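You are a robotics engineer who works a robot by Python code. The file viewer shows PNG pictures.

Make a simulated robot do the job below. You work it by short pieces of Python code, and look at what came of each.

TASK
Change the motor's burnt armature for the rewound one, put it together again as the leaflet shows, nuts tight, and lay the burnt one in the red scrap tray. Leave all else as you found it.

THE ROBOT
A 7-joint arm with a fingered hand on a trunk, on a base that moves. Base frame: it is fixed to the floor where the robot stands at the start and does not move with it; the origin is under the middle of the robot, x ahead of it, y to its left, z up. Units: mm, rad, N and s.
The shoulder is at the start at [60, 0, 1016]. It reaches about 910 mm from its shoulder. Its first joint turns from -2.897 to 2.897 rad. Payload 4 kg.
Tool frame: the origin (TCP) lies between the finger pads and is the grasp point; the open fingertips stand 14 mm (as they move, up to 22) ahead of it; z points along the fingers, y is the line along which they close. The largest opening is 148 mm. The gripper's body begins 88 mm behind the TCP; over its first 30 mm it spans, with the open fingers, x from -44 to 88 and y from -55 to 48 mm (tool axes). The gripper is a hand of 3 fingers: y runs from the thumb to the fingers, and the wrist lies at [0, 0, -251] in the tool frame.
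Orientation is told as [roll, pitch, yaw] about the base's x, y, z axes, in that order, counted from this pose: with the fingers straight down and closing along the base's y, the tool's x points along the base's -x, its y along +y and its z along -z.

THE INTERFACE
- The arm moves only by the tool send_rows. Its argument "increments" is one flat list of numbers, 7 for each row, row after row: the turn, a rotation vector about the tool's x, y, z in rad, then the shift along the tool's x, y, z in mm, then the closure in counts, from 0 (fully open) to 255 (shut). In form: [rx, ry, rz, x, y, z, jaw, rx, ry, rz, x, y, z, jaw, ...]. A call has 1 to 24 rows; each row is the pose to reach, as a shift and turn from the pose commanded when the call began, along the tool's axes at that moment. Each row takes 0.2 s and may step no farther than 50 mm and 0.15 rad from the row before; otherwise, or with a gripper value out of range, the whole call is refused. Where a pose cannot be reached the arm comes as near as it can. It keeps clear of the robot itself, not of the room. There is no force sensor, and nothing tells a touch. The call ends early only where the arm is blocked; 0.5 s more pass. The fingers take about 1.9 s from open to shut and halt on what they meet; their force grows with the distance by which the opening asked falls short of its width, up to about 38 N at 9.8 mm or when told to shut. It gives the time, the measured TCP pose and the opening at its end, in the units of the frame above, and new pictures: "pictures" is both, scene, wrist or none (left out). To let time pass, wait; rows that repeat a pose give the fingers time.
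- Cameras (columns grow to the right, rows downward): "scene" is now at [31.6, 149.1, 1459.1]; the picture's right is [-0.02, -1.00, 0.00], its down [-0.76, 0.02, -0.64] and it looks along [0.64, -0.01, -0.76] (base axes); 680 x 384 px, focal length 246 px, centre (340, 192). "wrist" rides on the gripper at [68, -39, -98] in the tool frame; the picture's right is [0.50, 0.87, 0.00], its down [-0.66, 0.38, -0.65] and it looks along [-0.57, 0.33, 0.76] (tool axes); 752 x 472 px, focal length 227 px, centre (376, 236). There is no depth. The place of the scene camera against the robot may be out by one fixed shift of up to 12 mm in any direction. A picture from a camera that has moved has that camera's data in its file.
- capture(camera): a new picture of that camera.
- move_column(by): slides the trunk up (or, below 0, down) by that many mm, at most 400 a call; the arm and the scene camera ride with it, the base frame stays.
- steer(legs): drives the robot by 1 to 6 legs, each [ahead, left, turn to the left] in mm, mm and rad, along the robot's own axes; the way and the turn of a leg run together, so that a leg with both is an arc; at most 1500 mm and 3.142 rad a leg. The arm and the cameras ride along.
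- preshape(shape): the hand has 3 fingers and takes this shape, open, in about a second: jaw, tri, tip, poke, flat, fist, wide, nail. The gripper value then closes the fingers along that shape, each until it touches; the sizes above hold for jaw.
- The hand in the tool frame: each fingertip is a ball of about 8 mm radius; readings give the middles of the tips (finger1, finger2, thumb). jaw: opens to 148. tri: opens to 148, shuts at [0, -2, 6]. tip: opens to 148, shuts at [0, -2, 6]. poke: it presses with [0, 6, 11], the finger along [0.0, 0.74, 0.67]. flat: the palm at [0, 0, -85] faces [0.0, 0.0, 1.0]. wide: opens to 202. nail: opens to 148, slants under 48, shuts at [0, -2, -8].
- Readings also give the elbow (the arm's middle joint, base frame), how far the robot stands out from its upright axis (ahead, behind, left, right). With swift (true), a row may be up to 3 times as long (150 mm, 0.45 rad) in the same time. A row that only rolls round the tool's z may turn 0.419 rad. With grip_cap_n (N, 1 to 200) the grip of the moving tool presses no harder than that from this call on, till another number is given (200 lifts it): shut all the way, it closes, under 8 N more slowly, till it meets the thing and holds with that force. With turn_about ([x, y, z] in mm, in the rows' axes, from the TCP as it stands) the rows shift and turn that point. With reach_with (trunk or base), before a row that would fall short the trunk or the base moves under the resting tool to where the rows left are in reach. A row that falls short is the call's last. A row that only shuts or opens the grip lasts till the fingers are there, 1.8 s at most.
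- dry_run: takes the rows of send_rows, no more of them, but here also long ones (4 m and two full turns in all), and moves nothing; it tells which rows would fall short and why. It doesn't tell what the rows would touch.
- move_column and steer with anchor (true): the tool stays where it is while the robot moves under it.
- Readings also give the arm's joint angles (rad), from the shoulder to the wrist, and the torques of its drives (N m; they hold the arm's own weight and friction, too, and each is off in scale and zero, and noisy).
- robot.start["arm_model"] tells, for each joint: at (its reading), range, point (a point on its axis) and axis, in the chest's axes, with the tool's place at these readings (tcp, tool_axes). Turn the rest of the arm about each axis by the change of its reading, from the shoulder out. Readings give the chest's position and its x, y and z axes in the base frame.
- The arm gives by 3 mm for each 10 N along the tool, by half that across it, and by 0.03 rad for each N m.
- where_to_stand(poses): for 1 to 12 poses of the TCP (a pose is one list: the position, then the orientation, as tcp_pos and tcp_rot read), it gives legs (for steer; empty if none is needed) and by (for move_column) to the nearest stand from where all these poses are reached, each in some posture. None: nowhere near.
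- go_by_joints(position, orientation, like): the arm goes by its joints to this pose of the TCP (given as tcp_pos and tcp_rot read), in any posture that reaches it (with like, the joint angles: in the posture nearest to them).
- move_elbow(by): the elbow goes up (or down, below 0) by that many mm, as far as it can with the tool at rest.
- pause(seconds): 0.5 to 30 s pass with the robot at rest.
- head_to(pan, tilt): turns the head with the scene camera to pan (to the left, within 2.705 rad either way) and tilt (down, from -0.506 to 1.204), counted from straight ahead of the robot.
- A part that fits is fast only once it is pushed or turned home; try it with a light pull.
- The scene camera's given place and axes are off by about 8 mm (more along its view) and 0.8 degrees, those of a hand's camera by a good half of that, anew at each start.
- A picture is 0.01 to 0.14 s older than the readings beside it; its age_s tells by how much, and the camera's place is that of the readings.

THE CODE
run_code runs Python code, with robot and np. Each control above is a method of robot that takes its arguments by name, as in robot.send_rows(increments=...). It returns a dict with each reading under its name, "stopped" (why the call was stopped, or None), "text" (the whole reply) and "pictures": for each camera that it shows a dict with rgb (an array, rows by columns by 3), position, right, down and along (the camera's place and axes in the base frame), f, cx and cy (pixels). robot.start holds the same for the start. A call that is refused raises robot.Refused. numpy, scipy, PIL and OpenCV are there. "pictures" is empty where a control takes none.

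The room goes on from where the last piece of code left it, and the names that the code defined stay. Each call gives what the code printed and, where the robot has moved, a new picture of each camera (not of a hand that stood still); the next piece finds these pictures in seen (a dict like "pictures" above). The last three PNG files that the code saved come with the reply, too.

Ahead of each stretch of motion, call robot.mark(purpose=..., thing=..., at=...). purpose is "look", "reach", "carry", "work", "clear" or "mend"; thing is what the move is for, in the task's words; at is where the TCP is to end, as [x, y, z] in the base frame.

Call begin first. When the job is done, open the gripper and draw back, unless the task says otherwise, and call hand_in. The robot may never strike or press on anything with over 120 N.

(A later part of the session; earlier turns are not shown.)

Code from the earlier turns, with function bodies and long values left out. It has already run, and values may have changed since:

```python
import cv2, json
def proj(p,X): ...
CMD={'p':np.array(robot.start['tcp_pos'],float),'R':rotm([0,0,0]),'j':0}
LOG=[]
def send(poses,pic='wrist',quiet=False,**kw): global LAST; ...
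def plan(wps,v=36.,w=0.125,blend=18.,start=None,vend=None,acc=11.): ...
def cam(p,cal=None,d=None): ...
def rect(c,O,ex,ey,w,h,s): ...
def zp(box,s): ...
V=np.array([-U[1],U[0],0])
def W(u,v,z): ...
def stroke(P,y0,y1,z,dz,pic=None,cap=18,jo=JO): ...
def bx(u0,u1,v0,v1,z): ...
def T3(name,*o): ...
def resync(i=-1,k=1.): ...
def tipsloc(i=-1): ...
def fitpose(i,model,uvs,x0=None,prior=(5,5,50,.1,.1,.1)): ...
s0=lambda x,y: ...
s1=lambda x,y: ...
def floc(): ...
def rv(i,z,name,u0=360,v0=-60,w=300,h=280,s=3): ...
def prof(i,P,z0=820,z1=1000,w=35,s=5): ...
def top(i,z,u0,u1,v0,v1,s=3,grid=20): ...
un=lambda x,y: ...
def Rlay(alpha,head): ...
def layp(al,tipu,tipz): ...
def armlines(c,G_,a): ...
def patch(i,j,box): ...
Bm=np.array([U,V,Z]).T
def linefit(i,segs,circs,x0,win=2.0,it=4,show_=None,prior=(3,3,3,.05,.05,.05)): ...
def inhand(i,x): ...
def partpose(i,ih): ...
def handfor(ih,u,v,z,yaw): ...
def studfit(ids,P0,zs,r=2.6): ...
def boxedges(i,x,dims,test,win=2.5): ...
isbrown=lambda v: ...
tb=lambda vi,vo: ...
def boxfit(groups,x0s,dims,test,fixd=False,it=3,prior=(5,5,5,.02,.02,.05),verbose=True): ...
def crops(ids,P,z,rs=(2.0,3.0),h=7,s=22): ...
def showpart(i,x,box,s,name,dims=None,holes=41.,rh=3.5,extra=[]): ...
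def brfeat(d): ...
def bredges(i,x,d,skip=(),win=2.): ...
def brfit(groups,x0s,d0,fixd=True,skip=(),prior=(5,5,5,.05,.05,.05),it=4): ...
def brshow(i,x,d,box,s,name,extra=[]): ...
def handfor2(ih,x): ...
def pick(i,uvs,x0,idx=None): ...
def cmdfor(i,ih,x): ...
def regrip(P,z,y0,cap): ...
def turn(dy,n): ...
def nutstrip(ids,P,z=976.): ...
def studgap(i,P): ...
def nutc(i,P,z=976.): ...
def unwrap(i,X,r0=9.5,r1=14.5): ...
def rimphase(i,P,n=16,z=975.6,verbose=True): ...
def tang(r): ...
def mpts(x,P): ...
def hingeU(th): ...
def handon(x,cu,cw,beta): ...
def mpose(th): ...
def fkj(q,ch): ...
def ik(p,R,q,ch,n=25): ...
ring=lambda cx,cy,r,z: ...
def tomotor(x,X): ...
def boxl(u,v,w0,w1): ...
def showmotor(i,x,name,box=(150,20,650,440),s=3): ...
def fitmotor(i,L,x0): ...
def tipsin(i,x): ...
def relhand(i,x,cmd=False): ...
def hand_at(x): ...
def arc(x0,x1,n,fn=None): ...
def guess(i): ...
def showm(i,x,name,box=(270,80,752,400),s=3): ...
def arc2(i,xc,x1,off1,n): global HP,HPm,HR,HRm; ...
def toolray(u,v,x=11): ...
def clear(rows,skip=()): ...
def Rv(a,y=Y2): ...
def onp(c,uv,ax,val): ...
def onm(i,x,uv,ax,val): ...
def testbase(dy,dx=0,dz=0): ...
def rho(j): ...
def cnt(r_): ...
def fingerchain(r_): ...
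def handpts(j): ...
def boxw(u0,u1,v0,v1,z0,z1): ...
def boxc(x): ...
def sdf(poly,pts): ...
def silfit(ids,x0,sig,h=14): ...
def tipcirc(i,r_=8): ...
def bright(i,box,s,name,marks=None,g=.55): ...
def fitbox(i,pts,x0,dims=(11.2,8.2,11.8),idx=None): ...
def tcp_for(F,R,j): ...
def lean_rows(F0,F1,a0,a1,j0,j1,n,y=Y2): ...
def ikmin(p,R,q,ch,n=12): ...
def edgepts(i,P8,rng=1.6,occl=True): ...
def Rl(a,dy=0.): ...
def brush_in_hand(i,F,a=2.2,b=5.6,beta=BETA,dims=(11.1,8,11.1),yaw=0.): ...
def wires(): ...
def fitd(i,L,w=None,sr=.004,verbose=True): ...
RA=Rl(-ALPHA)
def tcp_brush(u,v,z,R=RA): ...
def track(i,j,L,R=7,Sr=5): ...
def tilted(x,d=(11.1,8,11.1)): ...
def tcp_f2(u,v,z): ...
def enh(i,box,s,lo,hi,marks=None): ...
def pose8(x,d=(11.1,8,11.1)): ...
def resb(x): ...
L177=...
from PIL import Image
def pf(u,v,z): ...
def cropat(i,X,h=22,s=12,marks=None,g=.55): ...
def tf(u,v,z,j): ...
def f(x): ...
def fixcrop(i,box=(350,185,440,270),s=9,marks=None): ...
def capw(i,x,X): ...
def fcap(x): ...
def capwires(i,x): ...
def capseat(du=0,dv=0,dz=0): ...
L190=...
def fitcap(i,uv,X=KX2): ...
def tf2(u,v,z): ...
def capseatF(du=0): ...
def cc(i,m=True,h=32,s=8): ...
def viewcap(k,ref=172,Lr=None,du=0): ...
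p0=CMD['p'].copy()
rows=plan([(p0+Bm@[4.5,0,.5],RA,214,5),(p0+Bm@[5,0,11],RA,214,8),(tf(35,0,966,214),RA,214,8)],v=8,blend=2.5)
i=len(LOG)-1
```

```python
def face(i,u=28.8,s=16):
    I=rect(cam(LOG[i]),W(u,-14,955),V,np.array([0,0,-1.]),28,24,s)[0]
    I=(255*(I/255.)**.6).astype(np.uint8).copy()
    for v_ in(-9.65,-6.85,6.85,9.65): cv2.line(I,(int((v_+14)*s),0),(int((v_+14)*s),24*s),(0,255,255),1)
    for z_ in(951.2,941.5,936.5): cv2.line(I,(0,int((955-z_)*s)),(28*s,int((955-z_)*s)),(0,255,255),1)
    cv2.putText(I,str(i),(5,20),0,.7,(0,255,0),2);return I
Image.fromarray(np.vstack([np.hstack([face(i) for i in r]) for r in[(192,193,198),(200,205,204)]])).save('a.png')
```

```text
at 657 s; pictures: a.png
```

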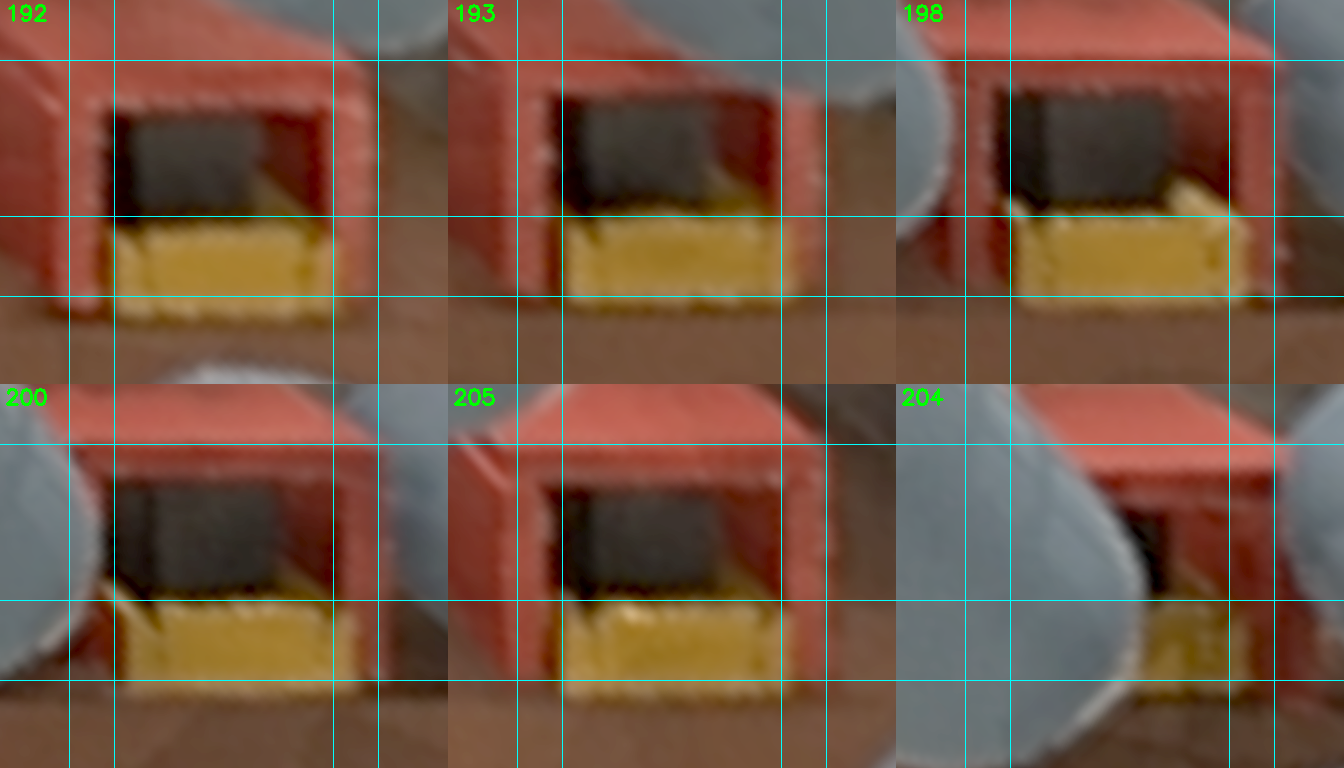

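```python
offA=np.array([-1.2,-1.3,.6])
robot.mark(purpose='mend',thing='back brush cap',at=tf(28.5,0,961,248).round(1).tolist())
rows=[(tf(34,0,965,232),RA,232),(tf(31.5,0,963,248),RA,248),(tf(29.5,0,961.5,248),RA,248),(tf(28.5,0,961,248),RA,248)];print(clear(rows))
send(rows,grip_cap_n=12);i=len(LOG)-1
viewcap(i,190,L190)
c=cam(LOG[i]);bright(i,(320,100,490,280),6,'b.png',[proj(c,w_) for w_ in wires()]+tipcirc(i))
```

```text
{'foot': (96.1, 3), 'body': (18.3, 3), 'plate': (10.9, 3), 'caps': (0.3, 3), 'brk': (1.9, 3), 'shaft': (17.7, 3), 'nutR': (16.3, 3), 'studL': (29.7, 3), 'capac': (85.9, 3), 'peg': (129.7, 0), 'bearing': (133.1, 0), 'mat': (116.6, 0), 'fan': (209.4, 0), 'nutL': (163.6, 3), 'leaf': (10.8, 0)}
t 658.4 pos [462.1, 188.6, 960.4] rot [0.663, 0.001, 1.891] w 6.1 stop None 
 cmd [464.39 188.52 961.89] [0.663, 0.0, 1.89] 248 tips [[6.3, 3.2, 4.7], [-5.9, 3.2, 4.0], [-0.2, -7.9, 4.7]] 
 q [-0.019, 1.058, 0.833, 1.096, -0.45, 1.866, -2.681] tau [-0.16, -16.89, 4.05, -4.83, 0.25, 0.64, 0.0]
 pic 206
  lost (29.6, -51.56, 928.6) 0.63
  lost (29.6, -51.56, 936.5) 0.73
  lost (29.6, 51.56, 928.6) 0.42
  lost (29.6, 51.56, 936.5) 0.49
  lost (20.4, -51.9, 962.5) 0.51
  lost (29.6, 6.85, 936.5) 0.12
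  lost (29.6, 6.85, 941.5) 0.68
 d [-5.51 -2.13 -2.16] [0.0024, -0.0053, -0.0068] TCP [ 29.89  -0.03 958.24] minus cmd [-7.65 -1.33 -3.65] 
 res [[-0.9, 0.1], [0.7, -0.1]]
[[ 24.45  -6.3  956.47]
 [ 24.94   5.9  957.04]
 [ 33.27   0.16 949.69]]
at 658 s; pictures: scene, wrist, t.png, a.png, b.png
```

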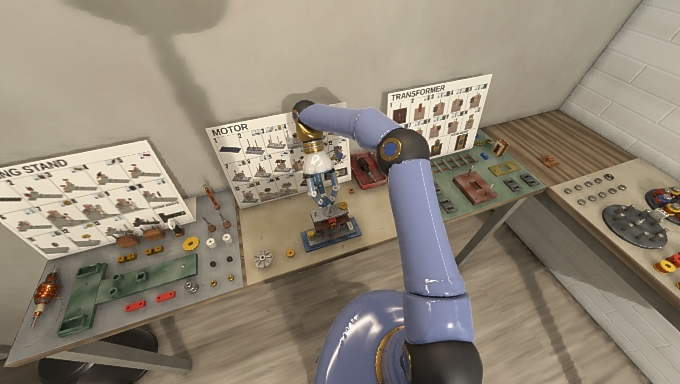

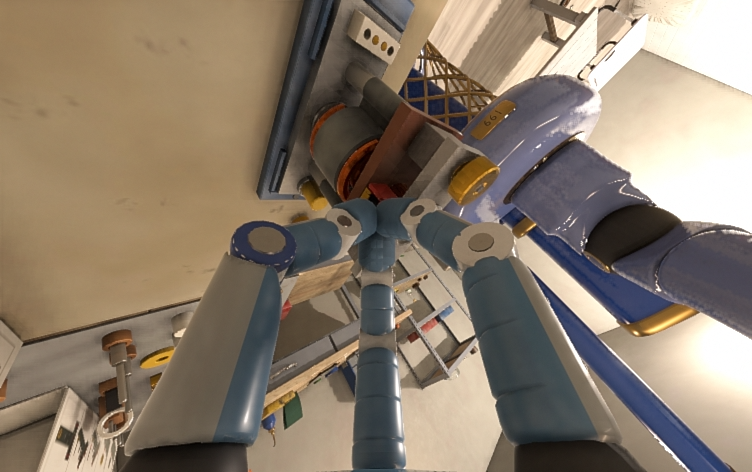

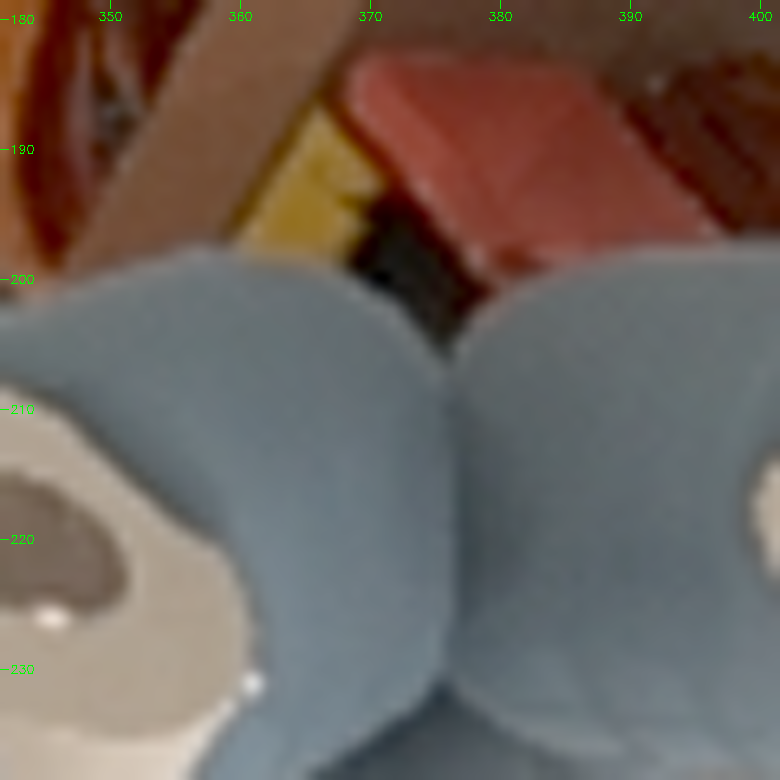

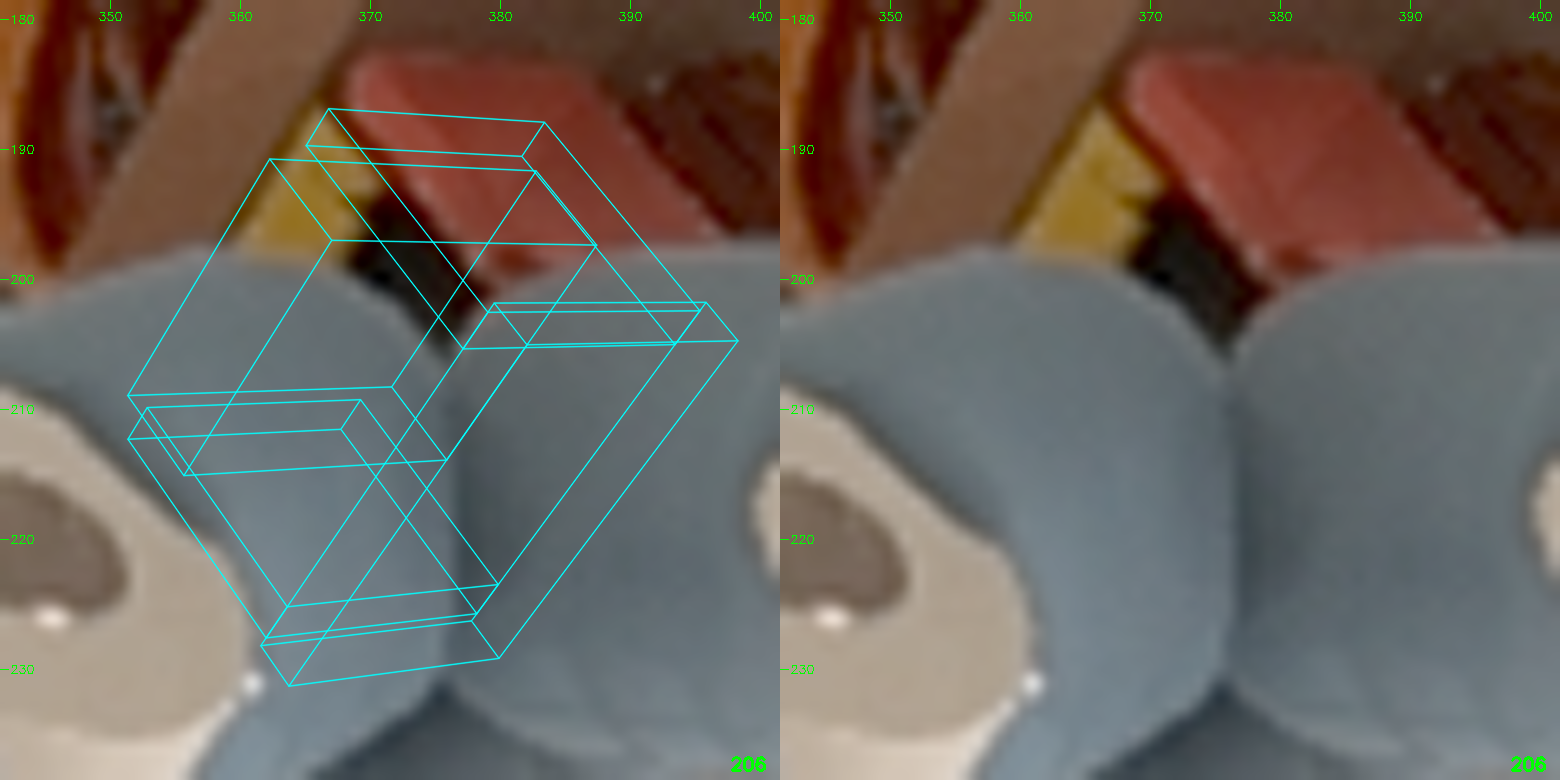

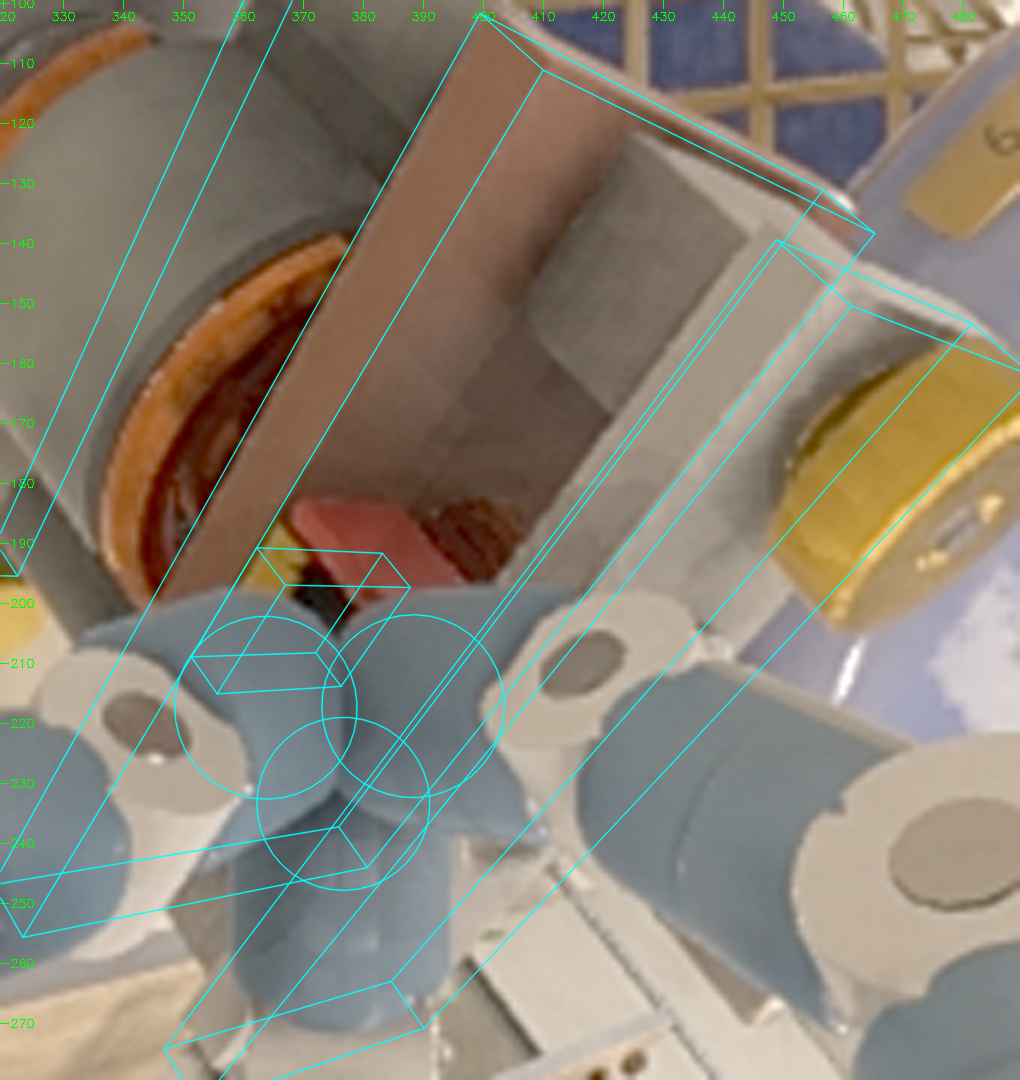

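```python
i=206
bright(i,(390,90,475,165),12,'a.png',None)
```

```text
at 658 s; pictures: a.png
```

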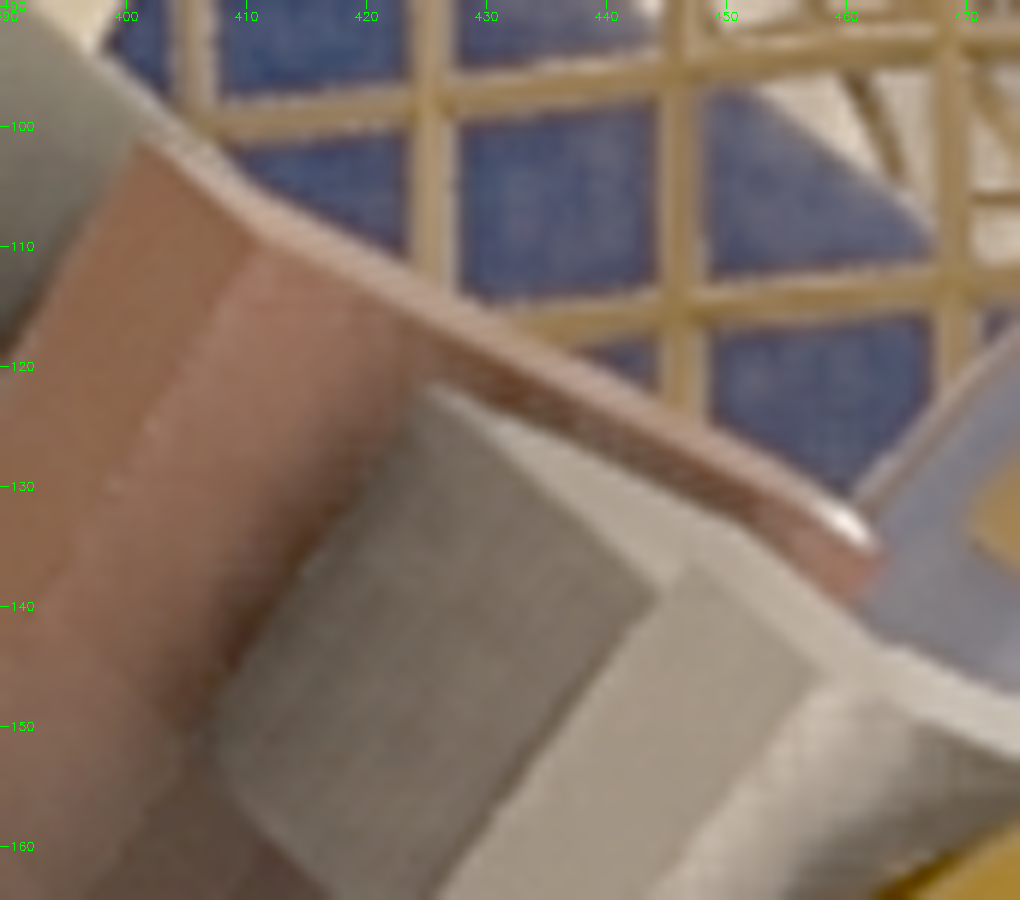

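```python
za=zp((390,90),12)
L206=[((29.6,-51.56,928.6),za(135,141)),((29.6,-51.56,936.5),za(257,242)),((-29.6,-51.56,936.5),za(890,558)),((20.4,-51.9,954.5),za(687,561)),((20.4,-51.9,962.5),za(825,680)),((29.6,-6.85,936.5),(366.1,186.3)),((29.6,-6.85,941.5),(371.4,192.6))]
fitd(206,L206);print(tipsloc(206))
```

```text
d [ 0.87 -2.34  2.26] [-0.0038, -0.0008, -0.0078] TCP [ 36.27  -0.24 962.66] minus cmd [-1.27 -1.54  0.77] 
 res [[0.4, 0.2], [0.2, 0.5], [-0.3, 0.1], [0.0, -0.4], [0.5, -0.0], [-0.2, -0.0], [-0.9, -0.5]]
[[ 30.81  -6.52 960.95]
 [ 31.33   5.68 961.45]
 [ 39.61  -0.11 954.1 ]]
at 658 s; pictures: none, as the robot has not moved
```

```python
p0=CMD['p'].copy()
robot.mark(purpose='mend',thing='back brush cap',at=(p0+Bm@[-2.8,.3,-7.5]).round(1).tolist())
send([(p0+Bm@[-2.6,.3,-.8],RA,248)],pic=None,quiet=True)
send([(p0+Bm@[-2.8,.3,-7.5],RA,248),(p0+Bm@[-2.8,.3,-7.5],RA,248),(p0+Bm@[-2.2,.3,0],RA,248),(p0+Bm@[4,.3,2],RA,236),(tf(35,0,966,214),RA,214)]);i=len(LOG)-1
viewcap(i,190,L190)
```

```text
t 660.6 pos [472.7, 191.4, 963.5] rot [0.663, 0.001, 1.891] w 22.0 stop None 
 cmd [474.27 191.78 963.83] [0.663, 0.0, 1.89] 214 tips [[16.5, 10.2, 5.6], [-17.4, 10.3, 5.8], [0.1, -19.9, 6.6]] 
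 q [-0.037, 1.094, 0.852, 1.016, -0.48, 1.913, -2.686] tau [0.27, -18.37, 4.21, -4.15, 0.16, 0.53, 0.03]
 pic 207
  lost (29.6, 6.85, 936.5) 0.66
  lost (29.6, 6.85, 941.5) 0.52
 d [-0.46 -2.22  0.68] [-0.0022, -0.0054, -0.0087] TCP [ 45.88  -0.79 964.18] minus cmd [-2.07 -2.09  0.35] 
 res [[-0.4, 0.9], [-0.6, 0.3], [-0.9, 0.2], [0.1, -0.1], [-0.8, -0.6], [1.5, -1.1], [0.5, 0.2]]
[[ 34.26 -17.19 966.04]
 [ 34.31  16.71 965.83]
 [ 57.59  -1.03 946.8 ]]
at 661 s; pictures: scene, wrist, t.png, a.png
```

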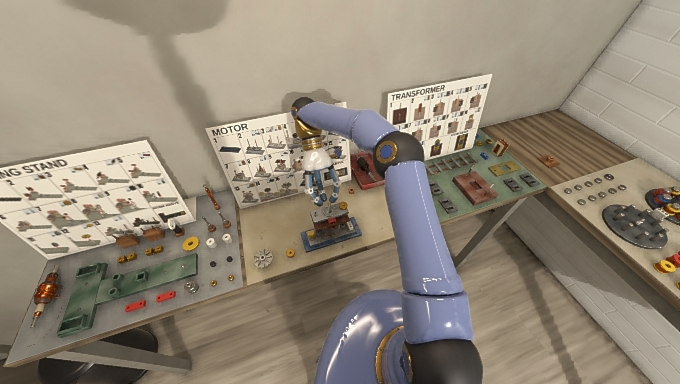

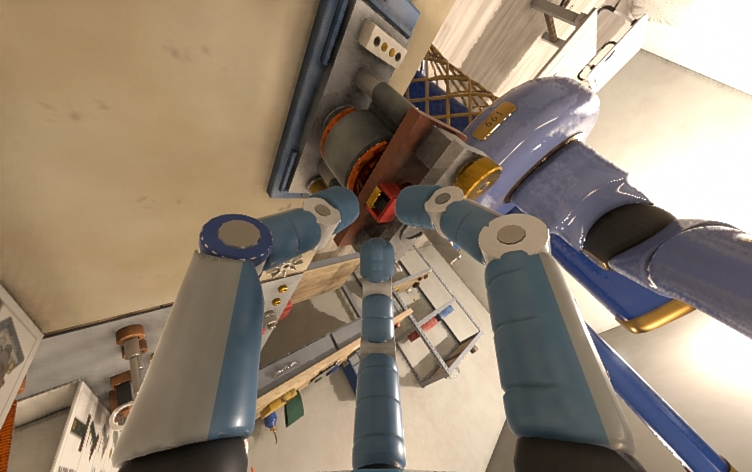

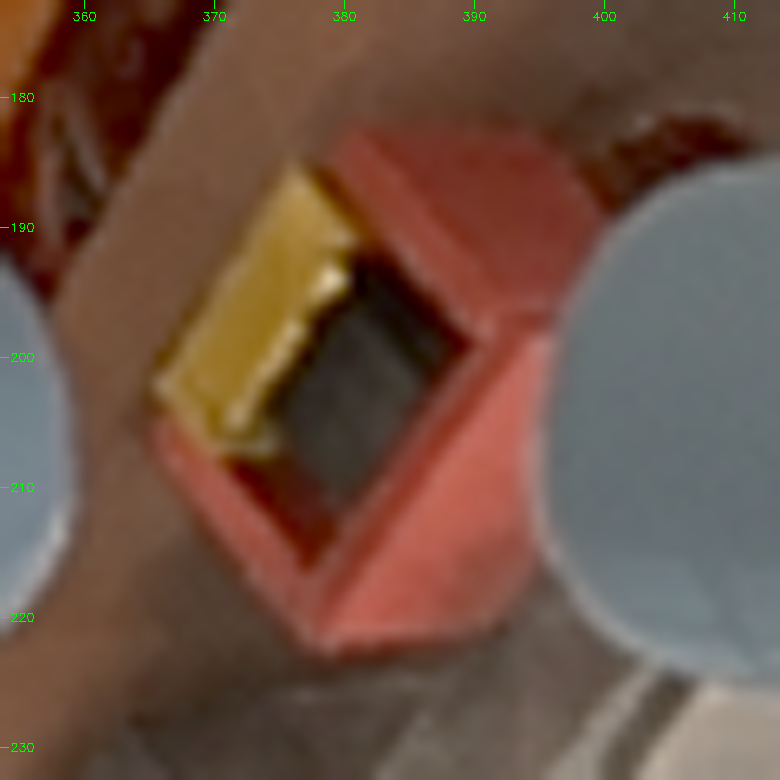

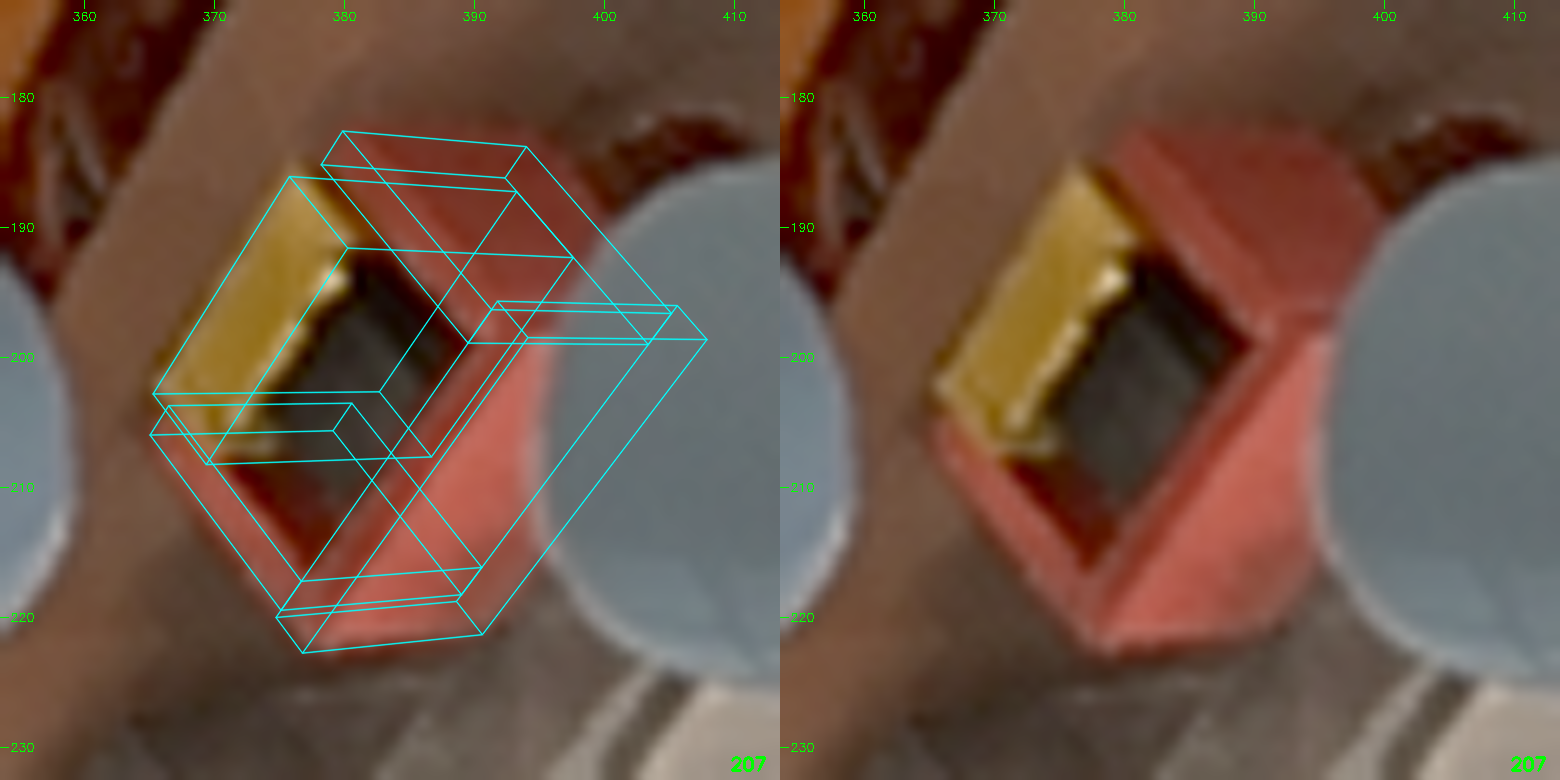

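```python
offA=np.array([-1.1,-.8,.6])
robot.mark(purpose='mend',thing='back brush cap',at=tf2(33.8,0,950).round(1).tolist())
rows=plan([(tf2(39,1,959),RA,206,10),(tf2(39,0,950),RA,206,6),(tf2(33.6,0,950),RA,206,2.5)],v=10,blend=2.5);print(len(rows),clear(rows))
send(rows,grip_cap_n=8);i=len(LOG)-1
viewcap(i,177,L177)
```

```text
7 {'foot': (77.7, 6), 'body': (14.3, 6), 'plate': (6.1, 6), 'caps': (-2.2, 6), 'brk': (6.8, 6), 'shaft': (24.7, 6), 'nutR': (15.9, 6), 'studL': (34.6, 0), 'capac': (83.2, 6), 'peg': (104.3, 4), 'bearing': (111.8, 4), 'mat': (95.4, 5), 'fan': (209.4, 0), 'nutL': (164.1, 6), 'leaf': (3.5, 3)}
t 662.5 pos [478.9, 173.6, 947.7] rot [0.663, 0.001, 1.891] w 27.8 stop None 
 cmd [479.28 173.43 947.7 ] [0.663, 0.0, 1.89] 206.0 tips [[19.4, 11.4, 6.4], [-19.2, 9.7, 6.3], [0.3, -22.0, 5.0]] 
 q [-0.005, 1.107, 0.838, 1.04, -0.501, 1.885, -2.716] tau [0.35, -17.59, 4.26, -3.93, 0.35, 0.76, 0.03]
 pic 208
  lost (29.6, -51.56, 928.6) 0.84
  lost (-29.6, -51.56, 936.5) 0.81
  lost (29.6, 51.56, 936.5) 0.78
  lost (29.6, 6.85, 936.5) 0.77
  lost (29.6, 6.85, 941.5) 0.54
 d [ 0.05 -1.12  1.35] [-0.0015, -0.0004, -0.0007] TCP [ 46.69 -18.54 949.05] minus cmd [-0.26 -0.84  1.35] 
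 res [[-0.1, -0.1], [-0.3, -0.3], [-0.0, 0.4], [0.4, -0.0]]
[[ 33.78 -37.94 951.07]
 [ 35.16   0.66 950.  ]
 [ 60.96 -18.88 931.58]]
at 662 s; pictures: scene, wrist, t.png, a.png
```

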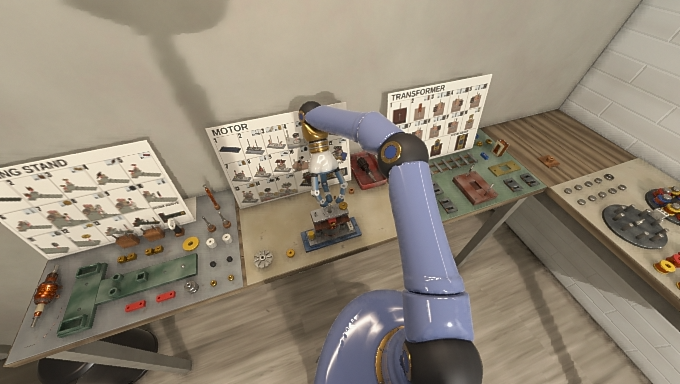

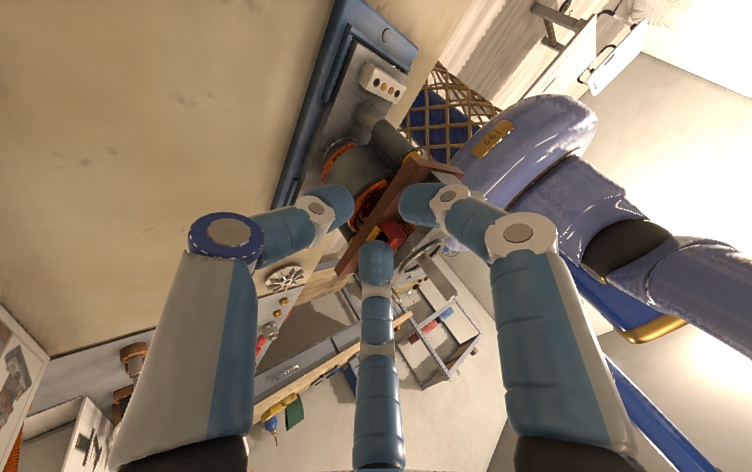

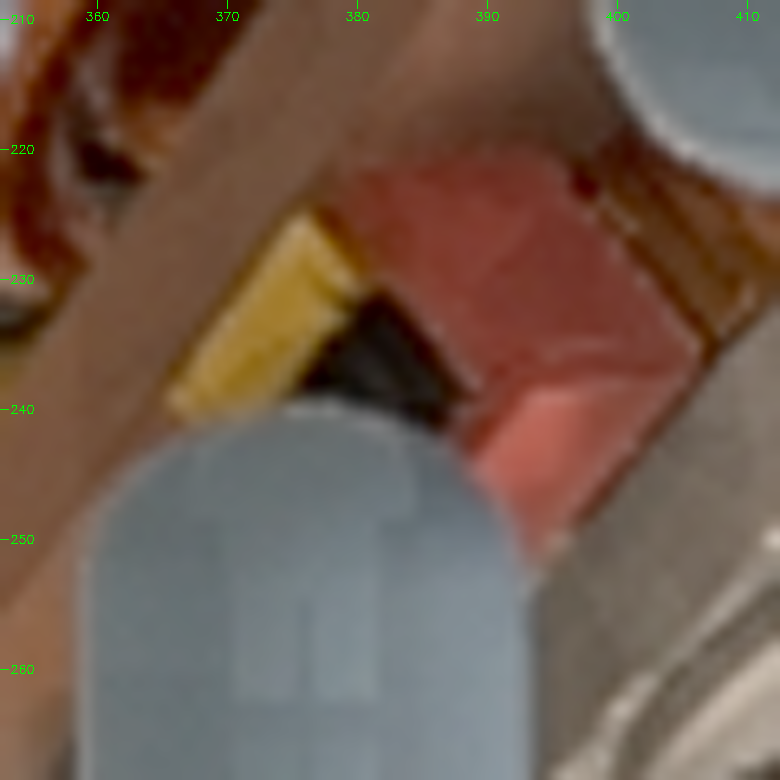

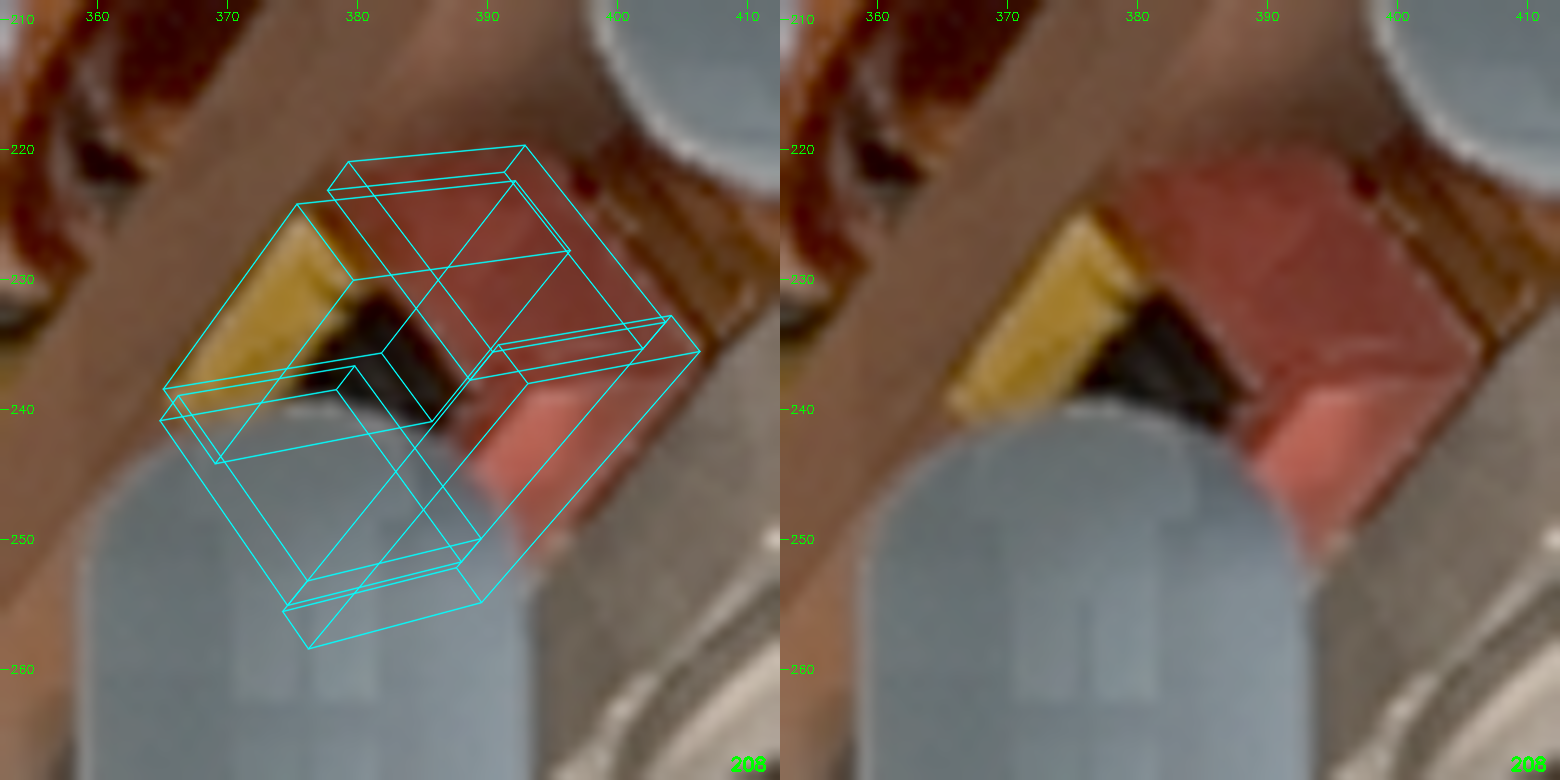

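```python
robot.mark(purpose='mend',thing='back brush cap',at=tf2(32.6,0,950).round(1).tolist())
send([(tf2(32.6,0,950),RA,206)]);i=len(LOG)-1
viewcap(i,177,L177)
Image.fromarray(np.hstack([fixcrop(k,(355,215,415,265),12) for k in(208,i)])).save('b.png')
```

```text
t 663.1 pos [477.7, 173.9, 948.1] rot [0.663, 0.001, 1.889] w 28.2 stop None 
 cmd [478.33 173.11 947.7 ] [0.663, 0.0, 1.89] 206 tips [[19.4, 11.4, 6.4], [-18.5, 9.7, 5.3], [0.3, -22.0, 5.0]] 
 q [-0.002, 1.105, 0.84, 1.045, -0.499, 1.881, -2.716] tau [-0.23, -17.07, 3.95, -3.99, 0.29, 1.0, -0.02]
 pic 209
  lost (-29.6, -51.56, 936.5) 0.81
  lost (29.6, 51.56, 936.5) 0.81
  lost (29.6, -6.85, 941.5) 0.79
  lost (29.6, 6.85, 936.5) 0.72
  lost (29.6, 6.85, 941.5) 0.59
 d [-0.71 -1.76  0.71] [-0.006, 0.0008, -0.0057] TCP [ 44.89 -18.51 948.81] minus cmd [-1.06 -0.81  1.11] 
 res [[0.8, 1.3], [-0.1, -1.0], [-0.3, -0.2], [-0.5, -0.0]]
[[ 31.84 -37.81 950.92]
 [ 34.11   0.07 950.48]
 [ 59.14 -19.03 931.32]]
at 663 s; pictures: scene, wrist, a.png, t.png, b.png
```

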